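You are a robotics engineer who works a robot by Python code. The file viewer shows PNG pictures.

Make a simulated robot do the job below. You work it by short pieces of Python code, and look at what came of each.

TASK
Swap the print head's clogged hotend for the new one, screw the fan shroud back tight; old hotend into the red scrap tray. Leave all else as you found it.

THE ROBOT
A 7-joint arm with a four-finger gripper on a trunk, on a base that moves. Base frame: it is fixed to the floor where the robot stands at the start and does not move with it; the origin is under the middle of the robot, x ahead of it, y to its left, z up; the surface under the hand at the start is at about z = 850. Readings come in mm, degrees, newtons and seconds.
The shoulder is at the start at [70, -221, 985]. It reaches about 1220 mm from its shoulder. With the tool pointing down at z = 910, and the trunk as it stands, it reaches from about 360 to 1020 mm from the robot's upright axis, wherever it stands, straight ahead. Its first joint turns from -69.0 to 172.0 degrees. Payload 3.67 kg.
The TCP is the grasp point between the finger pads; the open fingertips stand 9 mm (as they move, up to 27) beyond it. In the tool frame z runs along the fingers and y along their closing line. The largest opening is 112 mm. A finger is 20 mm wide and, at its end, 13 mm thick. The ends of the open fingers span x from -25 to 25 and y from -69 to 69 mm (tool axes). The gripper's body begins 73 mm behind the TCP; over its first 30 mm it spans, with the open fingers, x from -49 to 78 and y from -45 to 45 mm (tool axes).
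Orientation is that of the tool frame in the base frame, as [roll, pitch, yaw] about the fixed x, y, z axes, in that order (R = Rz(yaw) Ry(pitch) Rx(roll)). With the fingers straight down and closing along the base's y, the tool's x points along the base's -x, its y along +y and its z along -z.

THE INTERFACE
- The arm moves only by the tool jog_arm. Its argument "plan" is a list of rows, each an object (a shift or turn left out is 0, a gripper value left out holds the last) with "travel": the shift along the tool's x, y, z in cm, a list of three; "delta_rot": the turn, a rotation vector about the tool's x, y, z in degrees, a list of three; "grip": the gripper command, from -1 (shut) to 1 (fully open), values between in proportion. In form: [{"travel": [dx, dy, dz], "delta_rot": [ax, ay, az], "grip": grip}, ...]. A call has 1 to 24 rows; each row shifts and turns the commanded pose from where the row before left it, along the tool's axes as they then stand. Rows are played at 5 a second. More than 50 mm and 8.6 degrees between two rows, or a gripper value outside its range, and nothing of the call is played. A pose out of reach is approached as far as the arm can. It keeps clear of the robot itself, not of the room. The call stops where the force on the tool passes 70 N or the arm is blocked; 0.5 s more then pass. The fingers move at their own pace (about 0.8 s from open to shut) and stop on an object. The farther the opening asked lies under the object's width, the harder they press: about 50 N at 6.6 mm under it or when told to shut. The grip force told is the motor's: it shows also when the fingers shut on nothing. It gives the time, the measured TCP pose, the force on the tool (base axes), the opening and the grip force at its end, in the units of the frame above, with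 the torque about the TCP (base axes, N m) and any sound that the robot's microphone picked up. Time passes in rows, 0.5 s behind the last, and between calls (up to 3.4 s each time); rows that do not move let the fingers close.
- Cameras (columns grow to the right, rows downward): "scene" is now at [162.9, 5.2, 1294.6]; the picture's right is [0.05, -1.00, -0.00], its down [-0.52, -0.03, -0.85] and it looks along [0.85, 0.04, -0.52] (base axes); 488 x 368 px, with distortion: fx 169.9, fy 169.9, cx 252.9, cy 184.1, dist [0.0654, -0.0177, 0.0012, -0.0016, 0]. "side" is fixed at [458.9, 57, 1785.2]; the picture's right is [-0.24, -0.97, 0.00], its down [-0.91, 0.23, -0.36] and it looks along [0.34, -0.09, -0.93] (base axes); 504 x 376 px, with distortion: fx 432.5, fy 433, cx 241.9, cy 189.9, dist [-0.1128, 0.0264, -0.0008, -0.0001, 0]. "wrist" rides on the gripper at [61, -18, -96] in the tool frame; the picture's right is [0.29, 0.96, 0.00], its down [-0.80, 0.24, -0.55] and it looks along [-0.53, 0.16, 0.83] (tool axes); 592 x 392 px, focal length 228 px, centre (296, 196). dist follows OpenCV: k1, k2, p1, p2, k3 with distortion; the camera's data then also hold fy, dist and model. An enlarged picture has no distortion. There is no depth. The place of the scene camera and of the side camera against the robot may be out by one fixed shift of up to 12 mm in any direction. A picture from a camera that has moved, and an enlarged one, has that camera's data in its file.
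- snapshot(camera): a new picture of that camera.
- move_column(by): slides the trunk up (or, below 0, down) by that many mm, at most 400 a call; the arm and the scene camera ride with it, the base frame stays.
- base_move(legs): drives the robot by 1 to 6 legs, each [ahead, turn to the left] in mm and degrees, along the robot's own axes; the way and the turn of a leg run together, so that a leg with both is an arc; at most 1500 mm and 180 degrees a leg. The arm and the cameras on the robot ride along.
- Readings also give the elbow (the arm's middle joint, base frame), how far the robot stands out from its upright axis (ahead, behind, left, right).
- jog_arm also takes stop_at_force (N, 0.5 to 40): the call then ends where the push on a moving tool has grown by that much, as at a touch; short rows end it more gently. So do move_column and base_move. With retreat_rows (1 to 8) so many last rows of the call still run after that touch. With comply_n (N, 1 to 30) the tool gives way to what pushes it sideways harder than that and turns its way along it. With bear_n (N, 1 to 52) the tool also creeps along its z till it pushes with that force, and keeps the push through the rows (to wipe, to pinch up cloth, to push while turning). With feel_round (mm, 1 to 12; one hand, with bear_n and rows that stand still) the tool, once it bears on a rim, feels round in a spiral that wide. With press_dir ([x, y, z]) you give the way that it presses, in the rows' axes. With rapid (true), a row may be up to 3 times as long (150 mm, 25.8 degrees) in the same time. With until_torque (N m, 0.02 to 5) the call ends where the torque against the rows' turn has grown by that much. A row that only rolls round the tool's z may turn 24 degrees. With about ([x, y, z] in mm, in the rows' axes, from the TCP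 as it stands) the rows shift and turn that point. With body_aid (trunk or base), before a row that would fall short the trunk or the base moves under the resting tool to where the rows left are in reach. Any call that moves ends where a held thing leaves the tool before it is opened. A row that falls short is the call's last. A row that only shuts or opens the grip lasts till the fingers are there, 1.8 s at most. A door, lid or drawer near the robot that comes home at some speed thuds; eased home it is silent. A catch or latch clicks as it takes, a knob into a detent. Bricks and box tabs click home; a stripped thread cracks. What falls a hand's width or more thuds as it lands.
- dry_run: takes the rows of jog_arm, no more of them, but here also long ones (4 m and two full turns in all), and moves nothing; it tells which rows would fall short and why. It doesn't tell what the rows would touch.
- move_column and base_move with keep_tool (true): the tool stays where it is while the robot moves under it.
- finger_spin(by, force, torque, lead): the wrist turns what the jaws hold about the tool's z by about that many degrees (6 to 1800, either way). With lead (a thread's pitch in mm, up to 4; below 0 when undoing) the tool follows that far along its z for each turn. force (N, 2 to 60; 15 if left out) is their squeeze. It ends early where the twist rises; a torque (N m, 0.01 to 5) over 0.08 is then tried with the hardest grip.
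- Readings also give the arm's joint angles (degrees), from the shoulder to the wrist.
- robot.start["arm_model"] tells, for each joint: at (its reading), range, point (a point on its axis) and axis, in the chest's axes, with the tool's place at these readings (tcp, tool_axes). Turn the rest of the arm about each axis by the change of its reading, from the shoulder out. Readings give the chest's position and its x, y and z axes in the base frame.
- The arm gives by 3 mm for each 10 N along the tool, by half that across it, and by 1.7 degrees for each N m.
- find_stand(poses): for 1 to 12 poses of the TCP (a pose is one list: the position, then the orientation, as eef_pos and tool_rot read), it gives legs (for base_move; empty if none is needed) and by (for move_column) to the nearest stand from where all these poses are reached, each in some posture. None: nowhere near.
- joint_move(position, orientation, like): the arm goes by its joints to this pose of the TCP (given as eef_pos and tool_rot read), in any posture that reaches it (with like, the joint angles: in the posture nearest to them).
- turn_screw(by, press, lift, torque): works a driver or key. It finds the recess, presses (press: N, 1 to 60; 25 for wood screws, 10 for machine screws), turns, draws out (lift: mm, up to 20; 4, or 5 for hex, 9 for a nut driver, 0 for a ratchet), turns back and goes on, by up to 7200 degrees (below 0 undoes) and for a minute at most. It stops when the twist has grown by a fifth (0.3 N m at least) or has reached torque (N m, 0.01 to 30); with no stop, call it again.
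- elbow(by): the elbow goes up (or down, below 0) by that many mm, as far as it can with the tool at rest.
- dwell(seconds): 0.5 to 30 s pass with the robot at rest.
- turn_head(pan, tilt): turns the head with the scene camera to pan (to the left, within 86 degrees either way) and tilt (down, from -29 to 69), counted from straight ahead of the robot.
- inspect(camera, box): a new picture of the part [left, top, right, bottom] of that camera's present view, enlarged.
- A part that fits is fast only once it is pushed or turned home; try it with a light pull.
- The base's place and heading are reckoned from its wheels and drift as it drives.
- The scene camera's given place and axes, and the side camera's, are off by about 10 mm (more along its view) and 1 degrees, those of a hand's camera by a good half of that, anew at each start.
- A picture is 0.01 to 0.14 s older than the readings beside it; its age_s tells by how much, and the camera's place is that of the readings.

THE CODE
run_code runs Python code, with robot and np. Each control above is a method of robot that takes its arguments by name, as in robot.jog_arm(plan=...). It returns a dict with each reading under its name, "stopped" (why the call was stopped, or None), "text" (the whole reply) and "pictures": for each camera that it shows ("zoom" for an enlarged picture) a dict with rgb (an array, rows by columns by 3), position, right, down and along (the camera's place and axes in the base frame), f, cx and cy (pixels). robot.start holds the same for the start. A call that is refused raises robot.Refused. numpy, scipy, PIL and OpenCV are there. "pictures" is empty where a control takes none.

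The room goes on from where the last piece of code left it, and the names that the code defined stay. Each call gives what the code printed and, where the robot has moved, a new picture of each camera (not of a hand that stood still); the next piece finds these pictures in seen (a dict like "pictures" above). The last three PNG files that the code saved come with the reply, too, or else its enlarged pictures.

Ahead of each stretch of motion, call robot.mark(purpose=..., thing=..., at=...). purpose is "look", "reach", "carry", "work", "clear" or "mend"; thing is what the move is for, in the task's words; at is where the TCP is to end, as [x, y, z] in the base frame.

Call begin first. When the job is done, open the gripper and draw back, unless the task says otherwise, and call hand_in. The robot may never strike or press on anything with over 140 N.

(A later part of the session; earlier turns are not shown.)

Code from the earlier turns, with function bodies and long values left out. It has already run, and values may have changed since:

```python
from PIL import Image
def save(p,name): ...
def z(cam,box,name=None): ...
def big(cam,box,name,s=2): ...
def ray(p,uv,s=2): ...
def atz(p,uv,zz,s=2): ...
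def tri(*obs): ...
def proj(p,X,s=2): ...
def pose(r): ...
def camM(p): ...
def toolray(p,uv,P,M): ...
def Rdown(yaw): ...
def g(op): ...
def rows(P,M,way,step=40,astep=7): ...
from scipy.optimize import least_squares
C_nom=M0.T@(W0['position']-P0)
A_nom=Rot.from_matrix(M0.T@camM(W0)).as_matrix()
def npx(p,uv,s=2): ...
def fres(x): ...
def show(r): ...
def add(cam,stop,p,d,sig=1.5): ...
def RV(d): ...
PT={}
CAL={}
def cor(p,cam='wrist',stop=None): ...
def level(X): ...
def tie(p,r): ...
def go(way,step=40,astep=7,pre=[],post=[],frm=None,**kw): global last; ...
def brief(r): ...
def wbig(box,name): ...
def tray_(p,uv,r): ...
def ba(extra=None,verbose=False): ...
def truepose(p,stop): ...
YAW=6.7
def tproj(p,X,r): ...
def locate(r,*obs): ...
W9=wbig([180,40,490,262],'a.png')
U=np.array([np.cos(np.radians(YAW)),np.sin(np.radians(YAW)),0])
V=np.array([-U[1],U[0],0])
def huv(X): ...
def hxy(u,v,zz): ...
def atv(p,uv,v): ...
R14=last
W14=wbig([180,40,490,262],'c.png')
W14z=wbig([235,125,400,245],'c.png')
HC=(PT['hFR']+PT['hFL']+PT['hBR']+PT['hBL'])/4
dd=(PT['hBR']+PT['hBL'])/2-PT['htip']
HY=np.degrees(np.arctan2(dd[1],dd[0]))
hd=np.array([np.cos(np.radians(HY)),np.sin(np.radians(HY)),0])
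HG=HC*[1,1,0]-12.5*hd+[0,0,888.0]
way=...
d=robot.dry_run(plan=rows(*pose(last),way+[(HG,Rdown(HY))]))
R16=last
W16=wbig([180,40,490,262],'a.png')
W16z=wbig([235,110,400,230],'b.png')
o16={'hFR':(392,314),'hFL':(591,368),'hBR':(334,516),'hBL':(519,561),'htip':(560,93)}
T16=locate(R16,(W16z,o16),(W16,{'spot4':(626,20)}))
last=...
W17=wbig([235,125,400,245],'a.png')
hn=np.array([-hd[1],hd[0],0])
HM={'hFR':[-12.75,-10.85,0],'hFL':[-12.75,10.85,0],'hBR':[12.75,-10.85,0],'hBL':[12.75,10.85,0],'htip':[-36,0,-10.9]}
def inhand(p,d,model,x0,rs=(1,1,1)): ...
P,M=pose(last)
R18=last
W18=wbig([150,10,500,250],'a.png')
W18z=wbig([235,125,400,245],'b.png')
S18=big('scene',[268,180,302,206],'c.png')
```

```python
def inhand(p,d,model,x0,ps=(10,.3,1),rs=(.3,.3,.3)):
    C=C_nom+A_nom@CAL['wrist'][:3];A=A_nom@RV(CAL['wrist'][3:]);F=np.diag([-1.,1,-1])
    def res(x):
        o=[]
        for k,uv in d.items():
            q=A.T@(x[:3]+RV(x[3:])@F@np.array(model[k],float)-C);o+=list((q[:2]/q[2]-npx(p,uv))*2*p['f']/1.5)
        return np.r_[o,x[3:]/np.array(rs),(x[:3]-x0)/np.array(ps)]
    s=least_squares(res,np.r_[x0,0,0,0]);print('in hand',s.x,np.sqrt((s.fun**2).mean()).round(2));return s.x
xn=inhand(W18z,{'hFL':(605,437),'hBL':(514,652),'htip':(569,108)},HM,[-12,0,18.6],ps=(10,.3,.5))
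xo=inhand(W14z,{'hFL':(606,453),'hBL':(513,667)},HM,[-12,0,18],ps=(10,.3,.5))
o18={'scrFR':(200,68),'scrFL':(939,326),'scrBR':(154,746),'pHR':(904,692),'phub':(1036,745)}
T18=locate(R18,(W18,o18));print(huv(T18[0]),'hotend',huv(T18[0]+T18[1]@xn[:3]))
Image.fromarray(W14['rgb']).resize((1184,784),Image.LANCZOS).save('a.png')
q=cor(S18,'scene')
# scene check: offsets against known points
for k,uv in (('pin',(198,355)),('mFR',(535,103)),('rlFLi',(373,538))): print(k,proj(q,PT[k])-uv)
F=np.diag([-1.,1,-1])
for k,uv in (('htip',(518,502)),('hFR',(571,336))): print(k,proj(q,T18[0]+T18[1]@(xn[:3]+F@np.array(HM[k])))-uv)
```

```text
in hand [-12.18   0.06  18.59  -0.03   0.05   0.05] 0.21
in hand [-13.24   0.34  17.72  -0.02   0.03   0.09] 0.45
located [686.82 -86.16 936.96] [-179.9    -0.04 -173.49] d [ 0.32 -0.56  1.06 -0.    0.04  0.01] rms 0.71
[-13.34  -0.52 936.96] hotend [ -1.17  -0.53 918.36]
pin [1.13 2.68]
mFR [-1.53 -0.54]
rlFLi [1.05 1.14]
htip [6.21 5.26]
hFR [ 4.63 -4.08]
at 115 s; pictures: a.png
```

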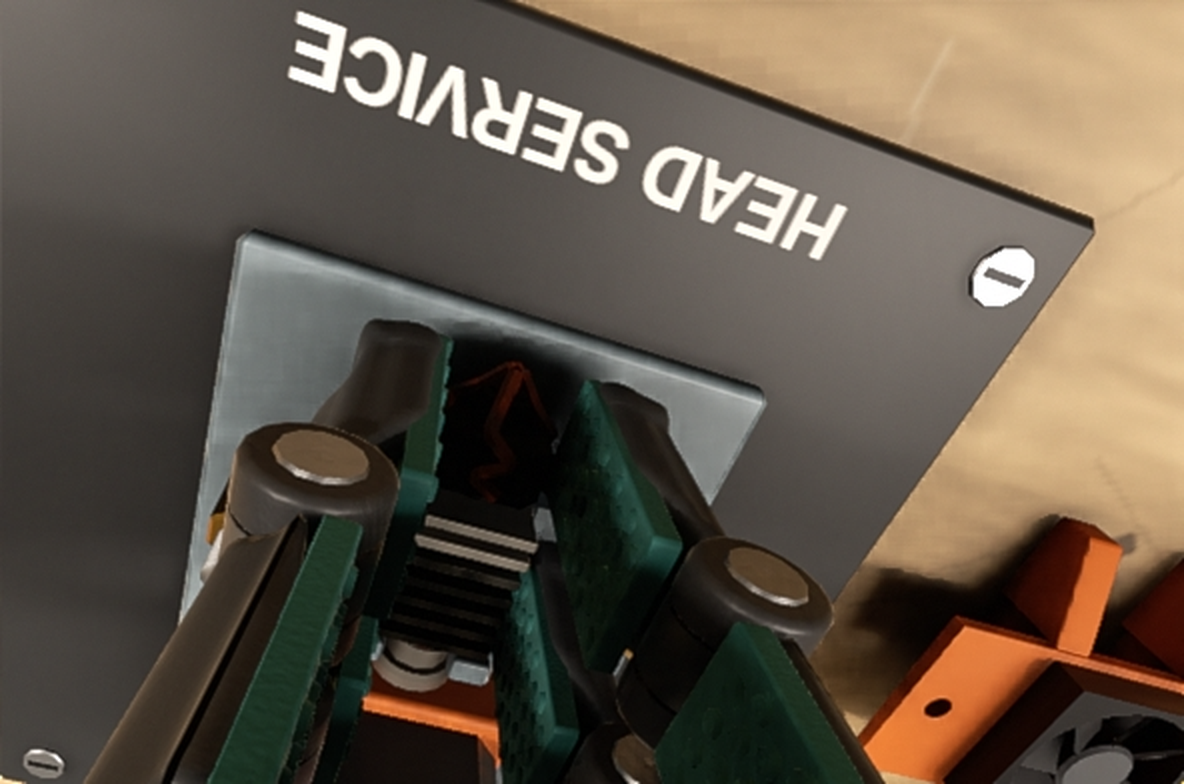

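```python
go([(T18[0]+1.8*U+0.2*V+[0,0,-8.5],Rdown(YAW),None,4.5)],frm=T18,stop_at_force=4)
R19=last
W19=wbig([150,10,500,250],'a.png');W19z=wbig([235,125,400,245],'b.png')
S19=big('scene',[268,180,302,206],'c.png');
```

```text
t: 116.2 | eef_pos: [688.6, -86.5, 928.5] | tool_rot: [-179.9, 0.0, -173.5] | force: [-0.3, -0.1, -0.6] | torque: [0.01, 0.0, -0.01] | opening: 21.7 | gripper_force: 29.6 | joint angles: [118.8, 37.0, 72.4, 107.0, 111.9, 84.2, -121.2] | joints allow a turn about the tool's z of: [330.0, -50.0]
at 116 s; pictures: scene, wrist, side, a.png, b.png, c.png
```

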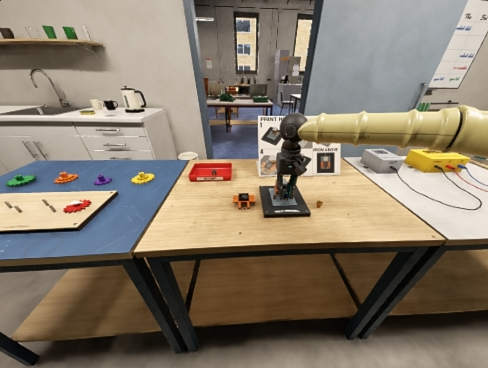

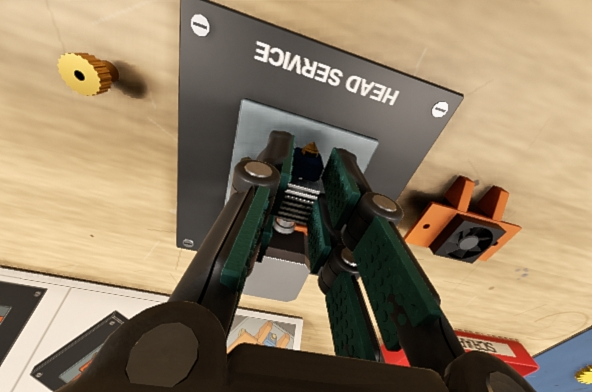

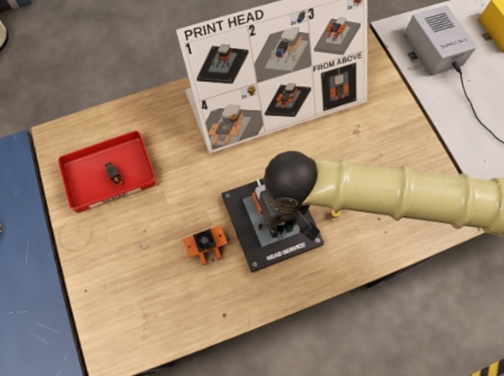

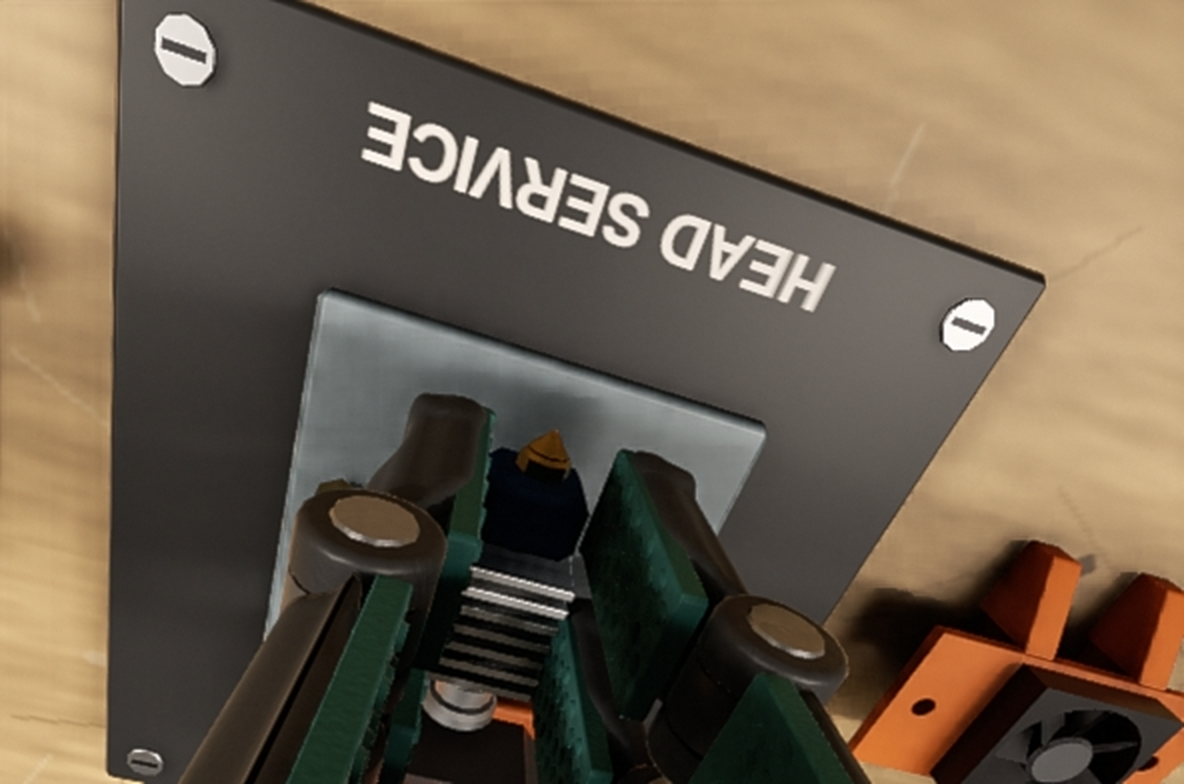

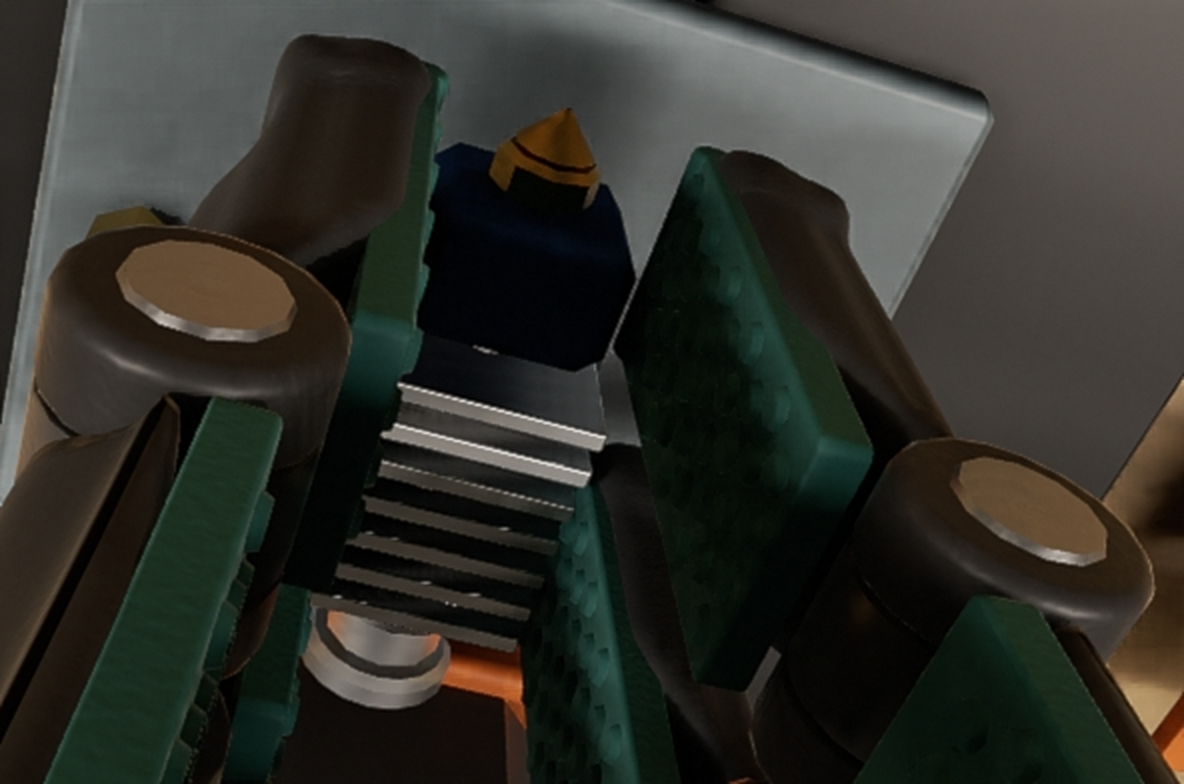

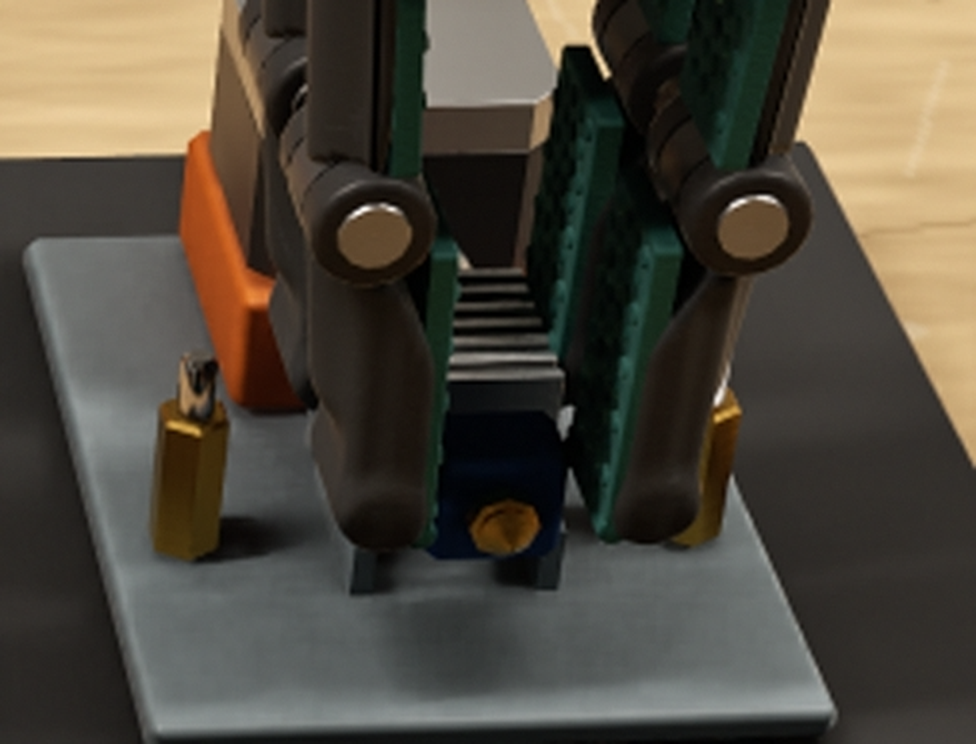

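```python
T19=locate(R19,(W19,{'scrFR':(184,50),'scrFL':(968,325),'scrBR':(144,762),'pHR':(924,707),'phub':(1060,761)}));hh=huv(T19[0]+T19[1]@xn[:3]);print(hh)
T14=locate(R14,(W14,{'scrFL':(1003,277),'scrBR':(43,764),'pHR':(938,708)}));print('old',huv(T14[0]),huv(T14[0]+T14[1]@xo[:3]))
du,dv=0.7-hh[0],-0.15-hh[1]
if max(abs(du),abs(dv))<1.2:
    a=T19[0]+du*U+dv*V
    go([(a+[0,0,-1.5],T19[1],None,3),(a+[0,0,-17],T19[1],None,1.3)],frm=T19,stop_at_force=5)
R20=last
W20=wbig([150,10,500,250],'a.png');W20z=wbig([235,125,400,245],'b.png')
S20=big('scene',[268,180,302,206],'c.png');
```

```text
located [688.93 -86.16 928.69] [-179.95   -0.02 -173.5 ] d [0.33 0.34 0.19 0.05 0.03 0.  ] rms 0.69
[  0.93  -0.76 910.1 ]
located [687.65 -85.47 913.6 ] [-179.86   -0.08 -173.17] d [ 0.85 -0.17 -0.6  -0.03 -0.02  0.03] rms 0.21
old [-12.43   0.07 913.6 ] [  0.78   0.4  895.86]
t: 119.4 | eef_pos: [688.3, -85.7, 914.5] | tool_rot: [-180.0, 0.0, -173.5] | force: [-0.8, 0.0, 1.3] | torque: [0.01, -0.05, 0.01] | opening: 21.7 | gripper_force: 29.8 | joint angles: [118.1, 37.0, 71.8, 107.5, 111.0, 83.2, -120.9] | joints allow a turn about the tool's z of: [330.0, -50.0] | stopped in row 13: the force on the tool changed by as much as was asked; the commanded pose now lies on the row's line, as far along as the tool got
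at 119 s; pictures: scene, wrist, side, a.png, b.png, c.png
```

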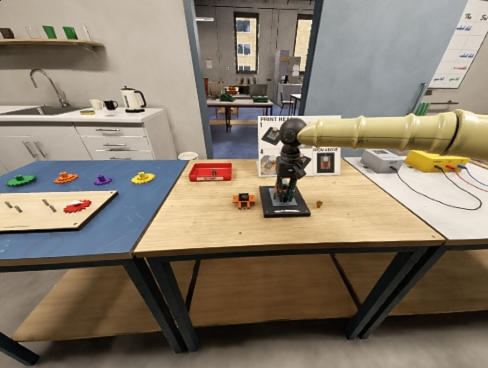

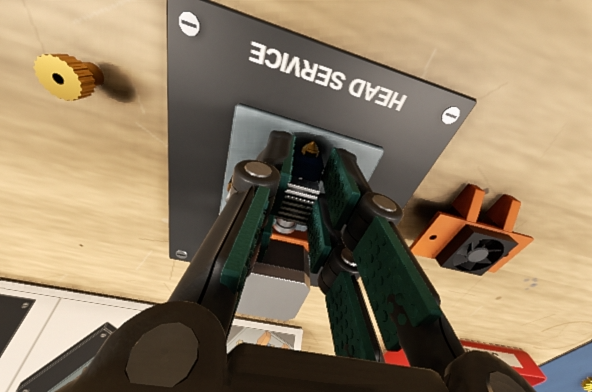

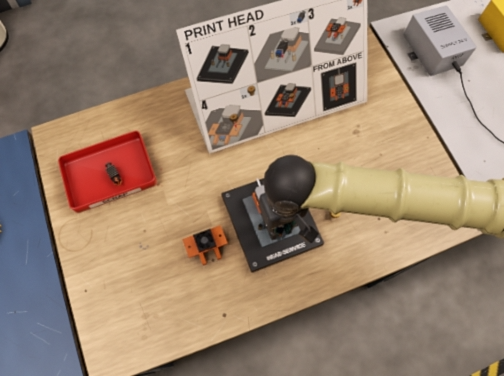

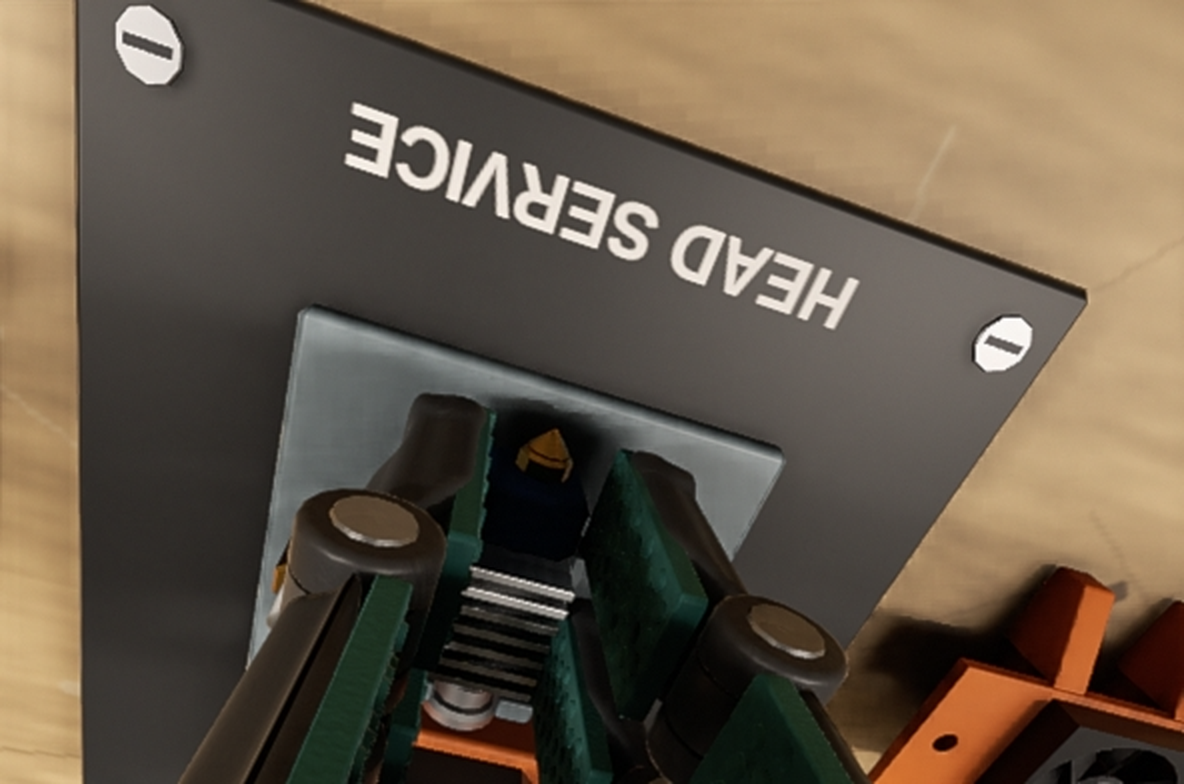

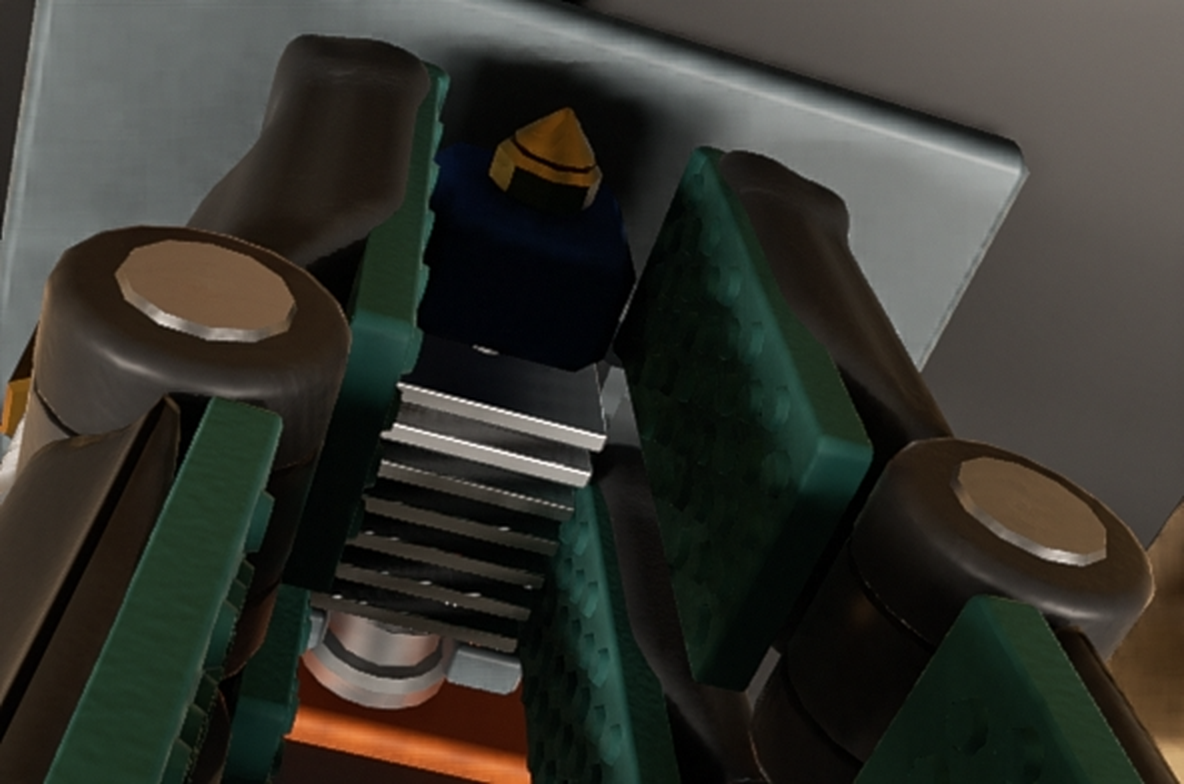

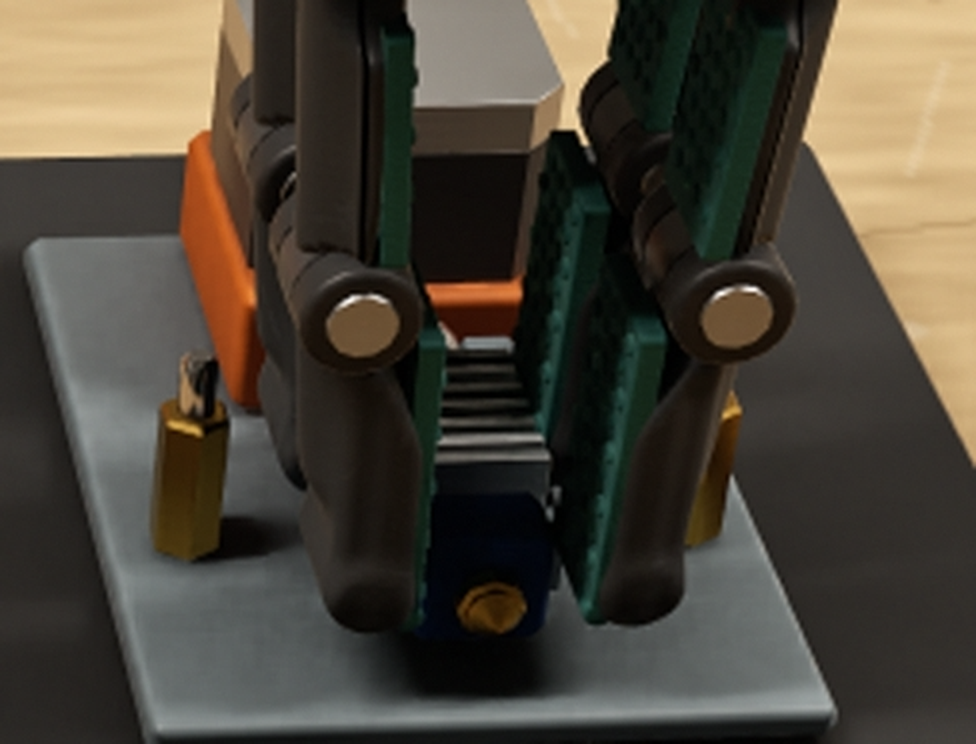

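```python
robot.mark(purpose='clear',thing='new hotend',at=[688,-86,955])
P,M=pose(last)
go([(P+[0,0,12],M,None,7),(P+[0,0,40],M,None,15)],pre=[{'grip':g(28)}])
R21=last
W21z=wbig([235,100,385,200],'a.png')
PC=(PT['pFR']+PT['pFL']+PT['pBR']+PT['pBL'])/4
d_=PT['pFL']+PT['pBL']-PT['pFR']-PT['pBR'];PY=np.degrees(np.arctan2(-d_[0],d_[1]));print(PC,PY)
SG=np.array([PC[0],PC[1],898.3])
robot.mark(purpose='reach',thing='fan shroud',at=SG.tolist())
go([([688,-62,968],Rdown(YAW),g(40)),([694,10,966],Rdown(YAW),g(52)),([698,60,948],Rdown(YAW)),(SG+[0,0,26],Rdown(YAW))],step=34)
R22=last
W22=wbig([180,40,490,262],'b.png')
S22=big('scene',[268,180,302,206],'c.png');
```

```text
t: 121.3 | eef_pos: [689.9, -84.0, 953.8] | tool_rot: [-180.0, 0.0, -173.5] | force: [-0.5, -0.1, -0.5] | torque: [-0.01, -0.02, 0.0] | opening: 28.1 | gripper_force: 0.1 | joint angles: [120.3, 36.7, 73.2, 105.9, 113.6, 85.8, -121.8] | joints allow a turn about the tool's z of: [330.0, -50.0]
[699.09  72.07 880.32] 6.433440377903868
t: 123.2 | eef_pos: [698.1, 72.1, 924.6] | tool_rot: [-179.8, 0.0, -173.0] | force: [0.0, -0.2, 0.3] | torque: [0.02, 0.0, -0.03] | opening: 51.9 | gripper_force: 0.1 | joint angles: [116.9, 20.6, 74.3, 98.1, 114.3, 81.7, -114.9] | joints allow a turn about the tool's z of: [320.0, -60.0]
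at 123 s; pictures: scene, wrist, side, a.png, b.png, c.png
```

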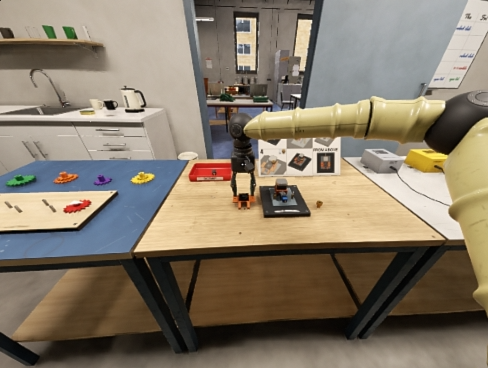

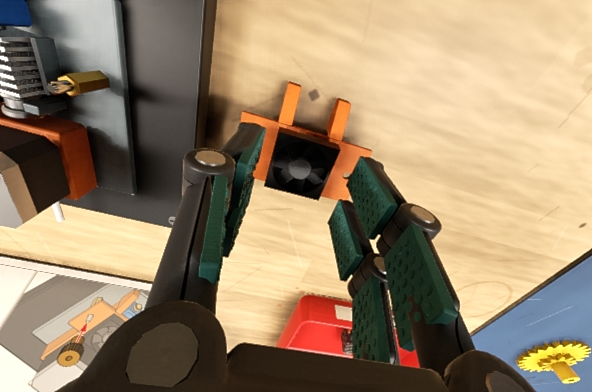

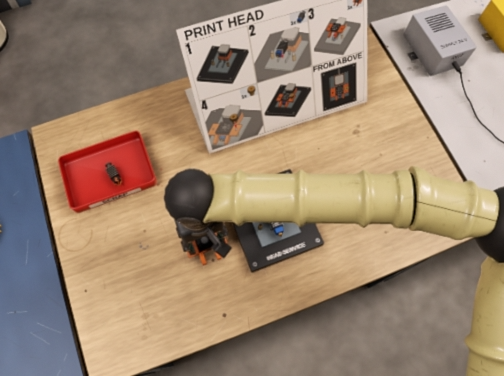

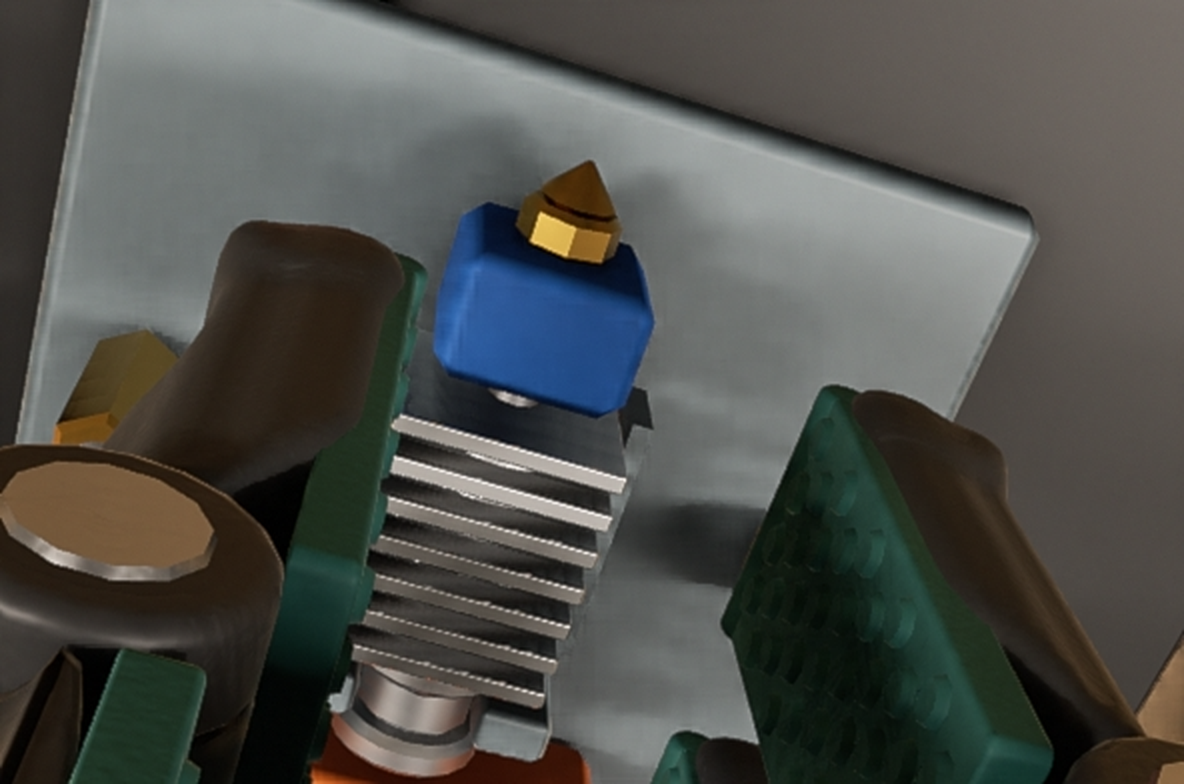

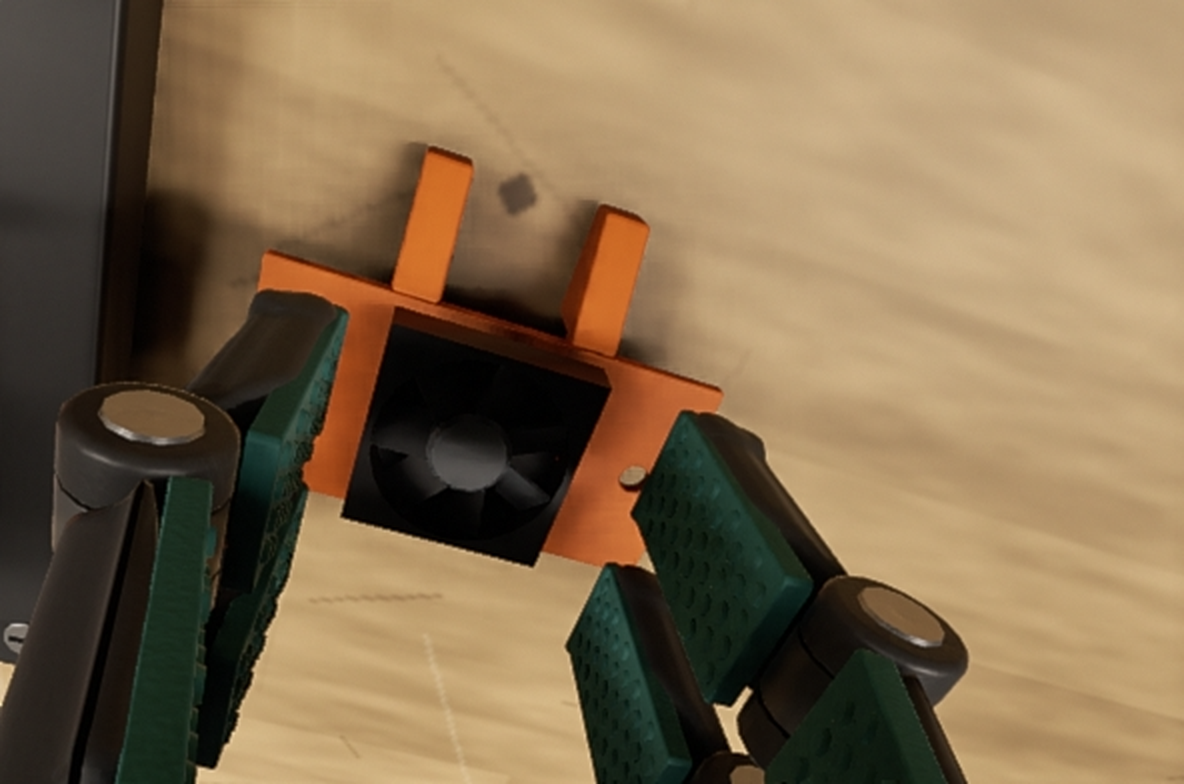

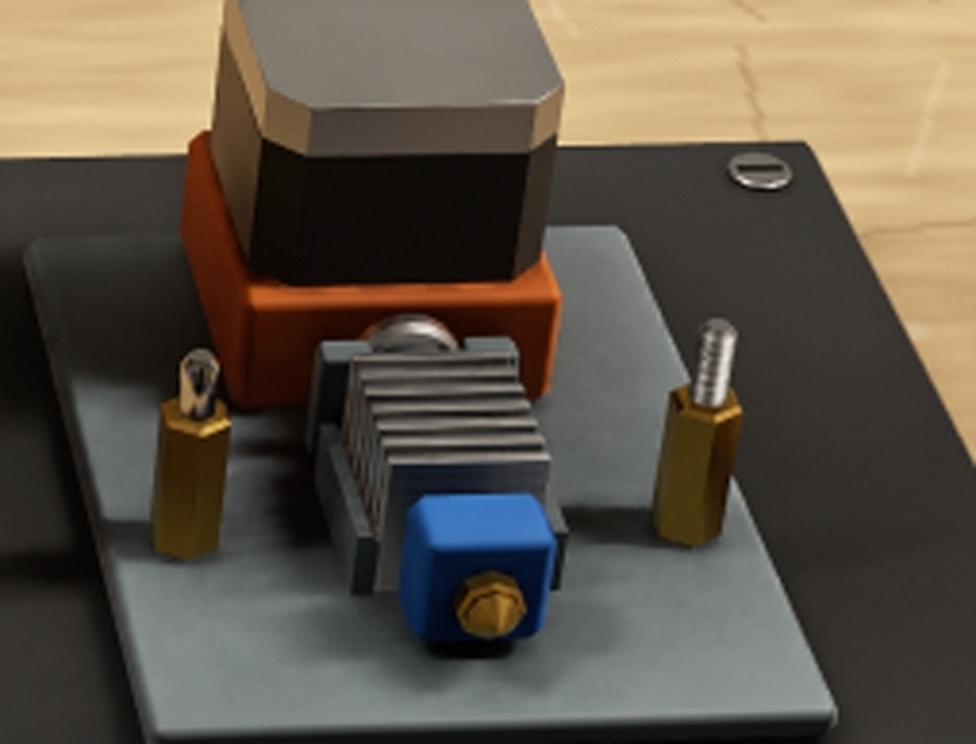

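```python
T22=locate(R22,(W22,{'spot':(518,194),'pFR':(391,322),'pFL':(610,387),'pBL':(535,567),'pBR':(341,517),'phub':(468,454)}))
print(T22[1].T@(PC-T22[0]))
SG=np.array([PC[0],PC[1],899.0])
go([(SG+[0,0,12],Rdown(6.6),g(47),8),(SG,Rdown(6.6),None,6)],frm=T22,stop_at_force=5)
if not last['stopped']:
    last=robot.jog_arm(plan=[{'grip':g(35)},{},{}]);brief(last)
R23=last
W23=wbig([180,40,490,262],'a.png')
```

```text
located [698.07  71.94 924.41] [-179.8    -0.04 -173.09] d [-0.03 -0.16 -0.19 -0.    0.04 -0.09] rms 1.14
[-1.06  0.16 44.09]
t: 124.8 | eef_pos: [698.0, 71.4, 901.5] | tool_rot: [180.0, 0.0, -173.5] | force: [-0.1, 0.4, 0.0] | torque: [0.01, 0.0, 0.03] | opening: 46.9 | gripper_force: 0.0 | joint angles: [115.7, 20.6, 73.3, 98.9, 112.9, 80.0, -113.8] | joints allow a turn about the tool's z of: [320.0, -60.0]
t: 125.8 | eef_pos: [698.3, 71.1, 901.4] | tool_rot: [180.0, 0.0, -173.5] | force: [-0.2, -0.2, 0.5] | mean force: [-0.03, 0.27, 0.27] | torque: [0.01, 0.01, 0.0] | opening: 39.9 | gripper_force: 29.0 | joint angles: [115.6, 20.6, 73.3, 98.9, 112.9, 80.0, -113.9] | joints allow a turn about the tool's z of: [320.0, -60.0]
at 126 s; pictures: scene, wrist, side, a.png
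```

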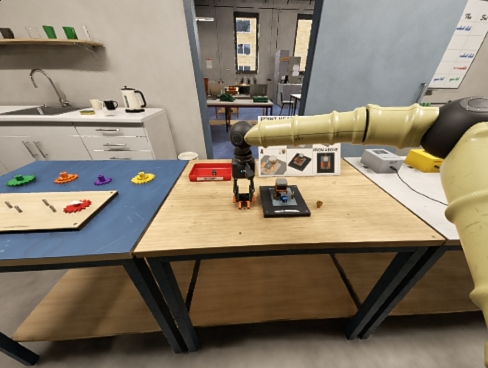

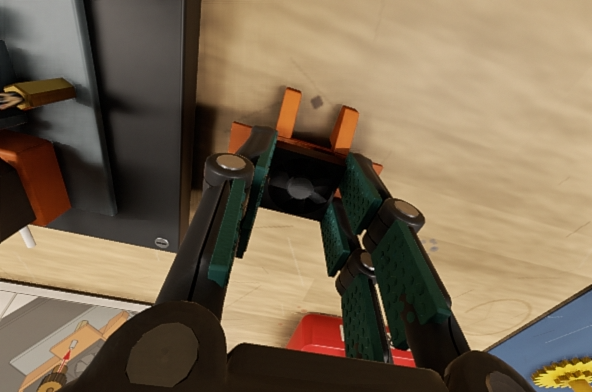

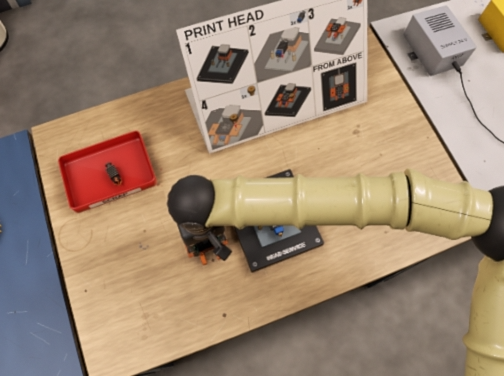

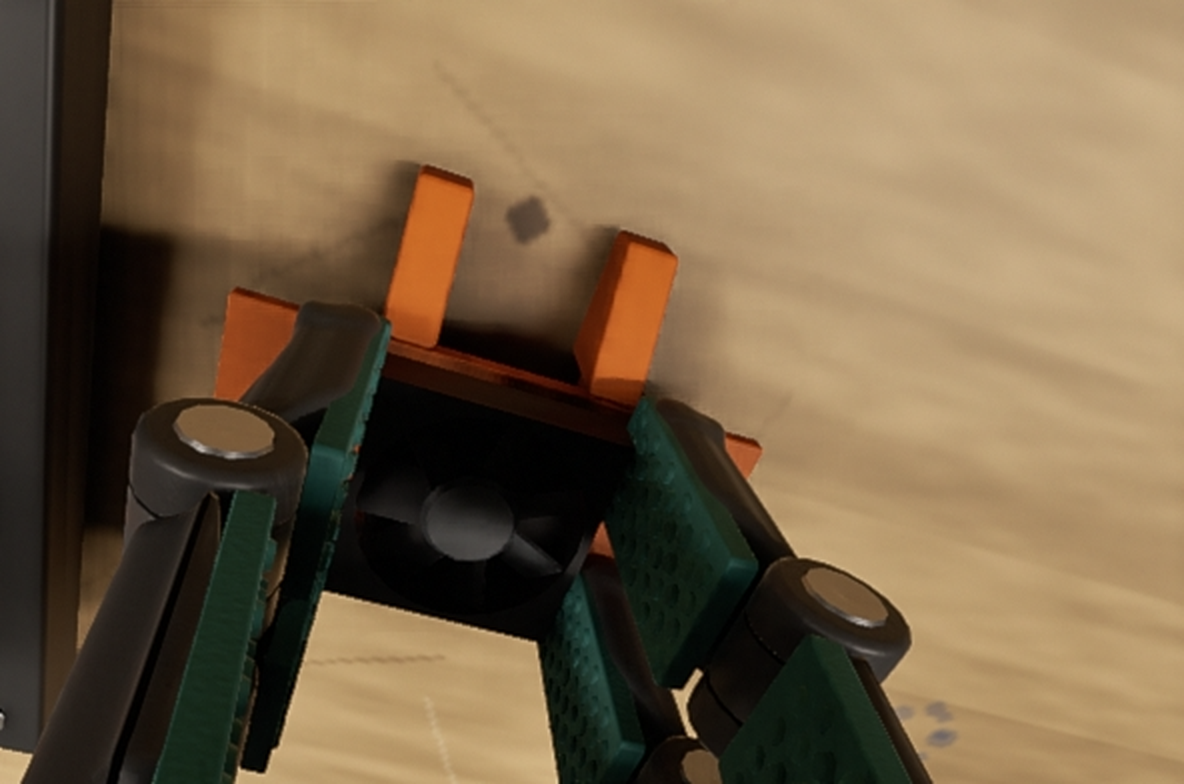

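```python
FC=(PT['fanFL']+PT['fanFR']+PT['fanBL']+PT['fanBR'])/4;print(huv(FC))
SM={k:huv(PT[k])-huv(FC) for k in ('shFL','shFR','fanhub')};print(SM)
xs0=inhand(W9,{'shFR':(229,286),'shFL':(768,443),'fanhub':(471,519)},SM,[0,0,19.2],ps=(10,.3,2))
xs=inhand(W23,{'shFR':(231,293),'shFL':(762,448),'fanhub':(468,523)},SM,[0,0,20.5],ps=(10,.3,2))
tg=hxy(huv(FC)[0]+xs[0],huv(FC)[1]-xs[1],910.9+xs[2])
robot.mark(purpose='carry',thing='fan shroud',at=tg.tolist())
P,M=pose(last)
go([(P+[0,0,14],M,None,14),([698,66,955],Rdown(YAW)),([697,25,982],Rdown(YAW)),([697,-62,984],Rdown(YAW)),(tg+[0,0,42],Rdown(YAW)),(tg+[0,0,17],Rdown(YAW),None,9)],step=32)
R24=last
W24=wbig([150,10,500,250],'a.png');W24z=wbig([180,40,490,262],'b.png')
S24=big('scene',[268,180,302,206],'c.png');
```

```text
[  0.2   -0.03 910.98]
{'shFL': array([-21.65,  44.16, -10.45]), 'shFR': array([-22.18, -44.02, -10.05]), 'fanhub': array([-0.16,  0.09, -0.27])}
in hand [ 0.05  0.04 19.29  0.02  0.01 -0.26] 0.55
in hand [-1.42  0.11 20.52 -0.04  0.01 -0.18] 0.66
t: 128.6 | eef_pos: [699.3, -85.3, 946.4] | tool_rot: [180.0, -0.1, -173.5] | force: [0.0, 1.2, -0.9] | torque: [0.01, -0.02, 0.01] | opening: 39.9 | gripper_force: 28.9 | joint angles: [119.4, 36.2, 72.9, 104.7, 113.0, 85.5, -122.5] | joints allow a turn about the tool's z of: [330.0, -50.0]
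at 129 s; pictures: scene, wrist, side, a.png, b.png, c.png
```

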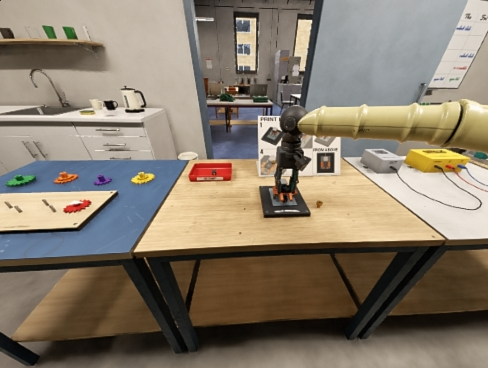

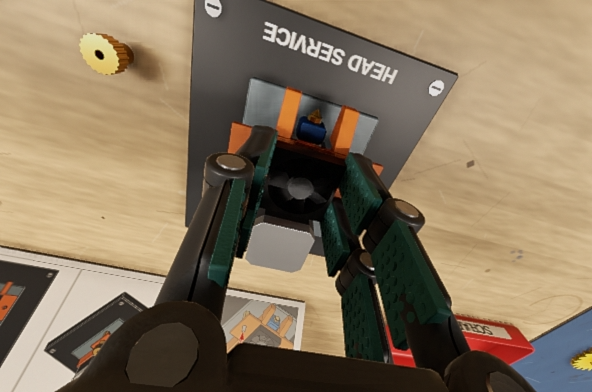

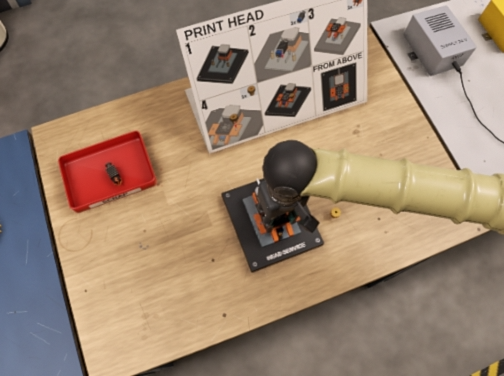

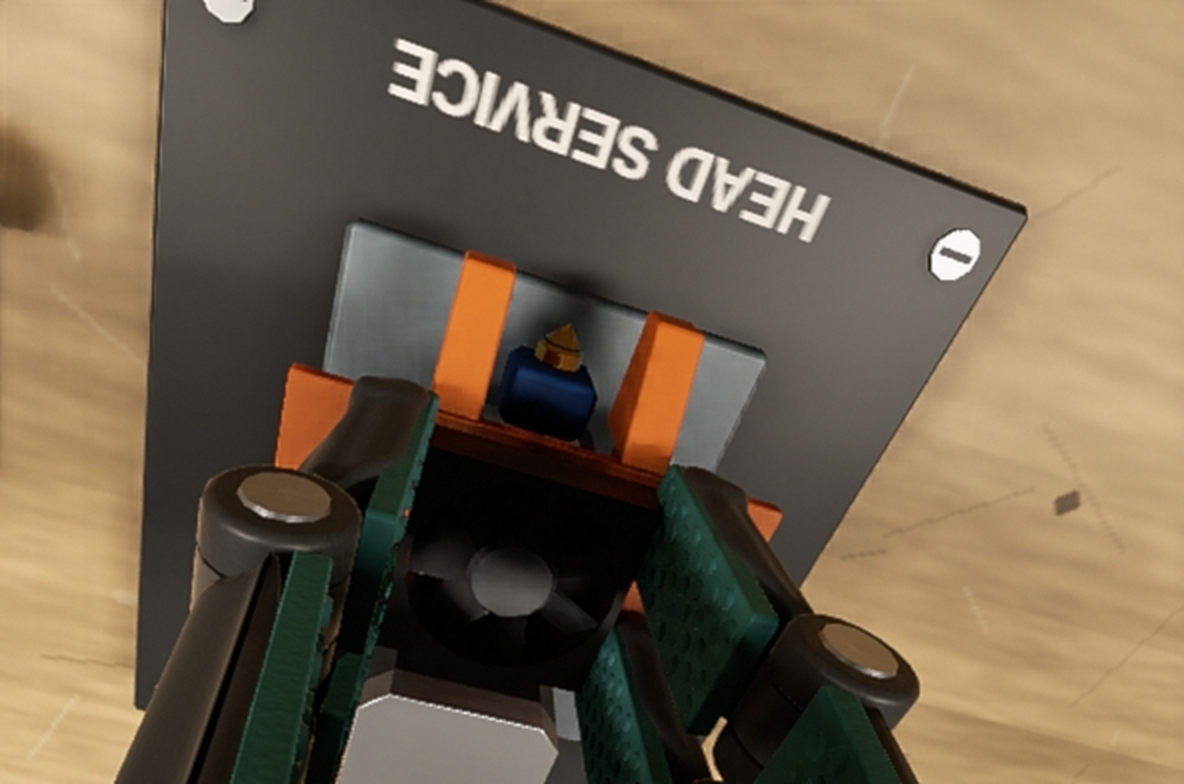

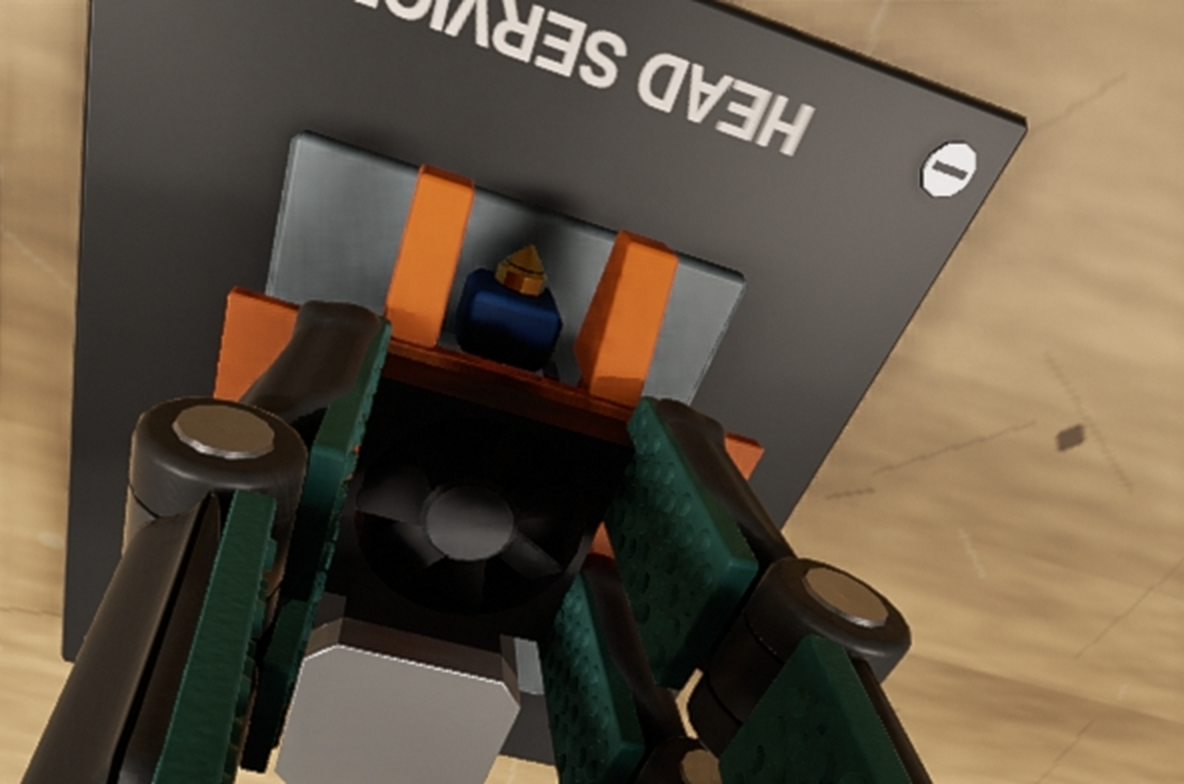

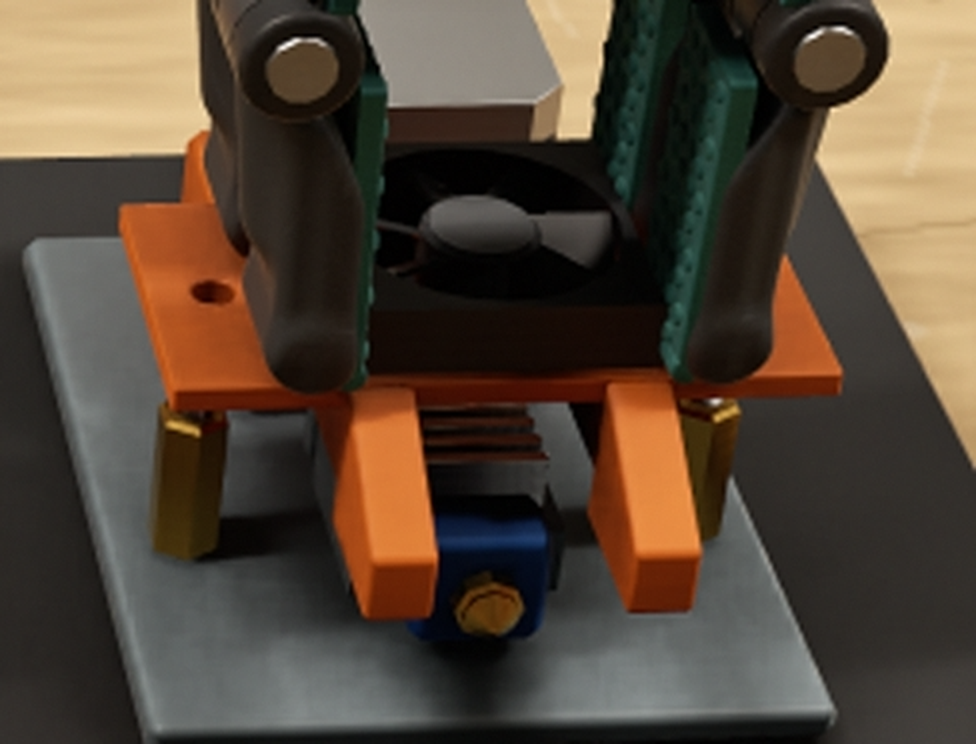

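```python
W24a=wbig([80,0,250,110],'a.png')
T24=locate(R24,(W24z,{'scrFL':(949,169),'spot':(1071,438),'mFR':(340,645),'mFL':(504,682),'mR1':(305,659),'mL1':(519,709)}))
xs=inhand(W24z,{'shFR':(231,293),'shFL':(763,450),'fanhub':(469,524)},SM,[0,0,20.5],ps=(10,.3,2))
c=huv(T24[0]+T24[1]@xs[:3]);print(c)
q=cor(S24,'scene')
for k,uv in (('mFR',(535,103)),): print(k,proj(q,PT[k])-uv)
print('hole',huv(atz(q,(213,292),c[2]-10)),'FL',huv(atz(q,(174,394),c[2]-10)),'FR',huv(atz(q,(843,377),c[2]-10)),'hub',huv(atz(q,(481,225),c[2]-.3)))
print('pin',huv(atz(cor(S22,'scene'),(200,355),906)),'stud',huv(atz(cor(S22,'scene'),(719,325),909)))
```

```text
located [699.3  -85.26 946.08] [-179.97   -0.12 -173.51] d [-0.    0.04 -0.32 -0.04  0.02 -0.01] rms 0.66
in hand [-1.39  0.17 20.11 -0.06  0.01 -0.08] 0.52
[  0.5   -0.93 925.96]
mFR [-2.22 -0.56]
hole [  0.79  33.8  915.96] FL [-22.23  42.96 915.96] FR [-22.22 -45.11 915.96] hub [  0.86  -1.32 925.66]
pin [  0.6   34.81 906.  ] stud [  0.35 -35.65 909.  ]
at 129 s; pictures: a.png
```

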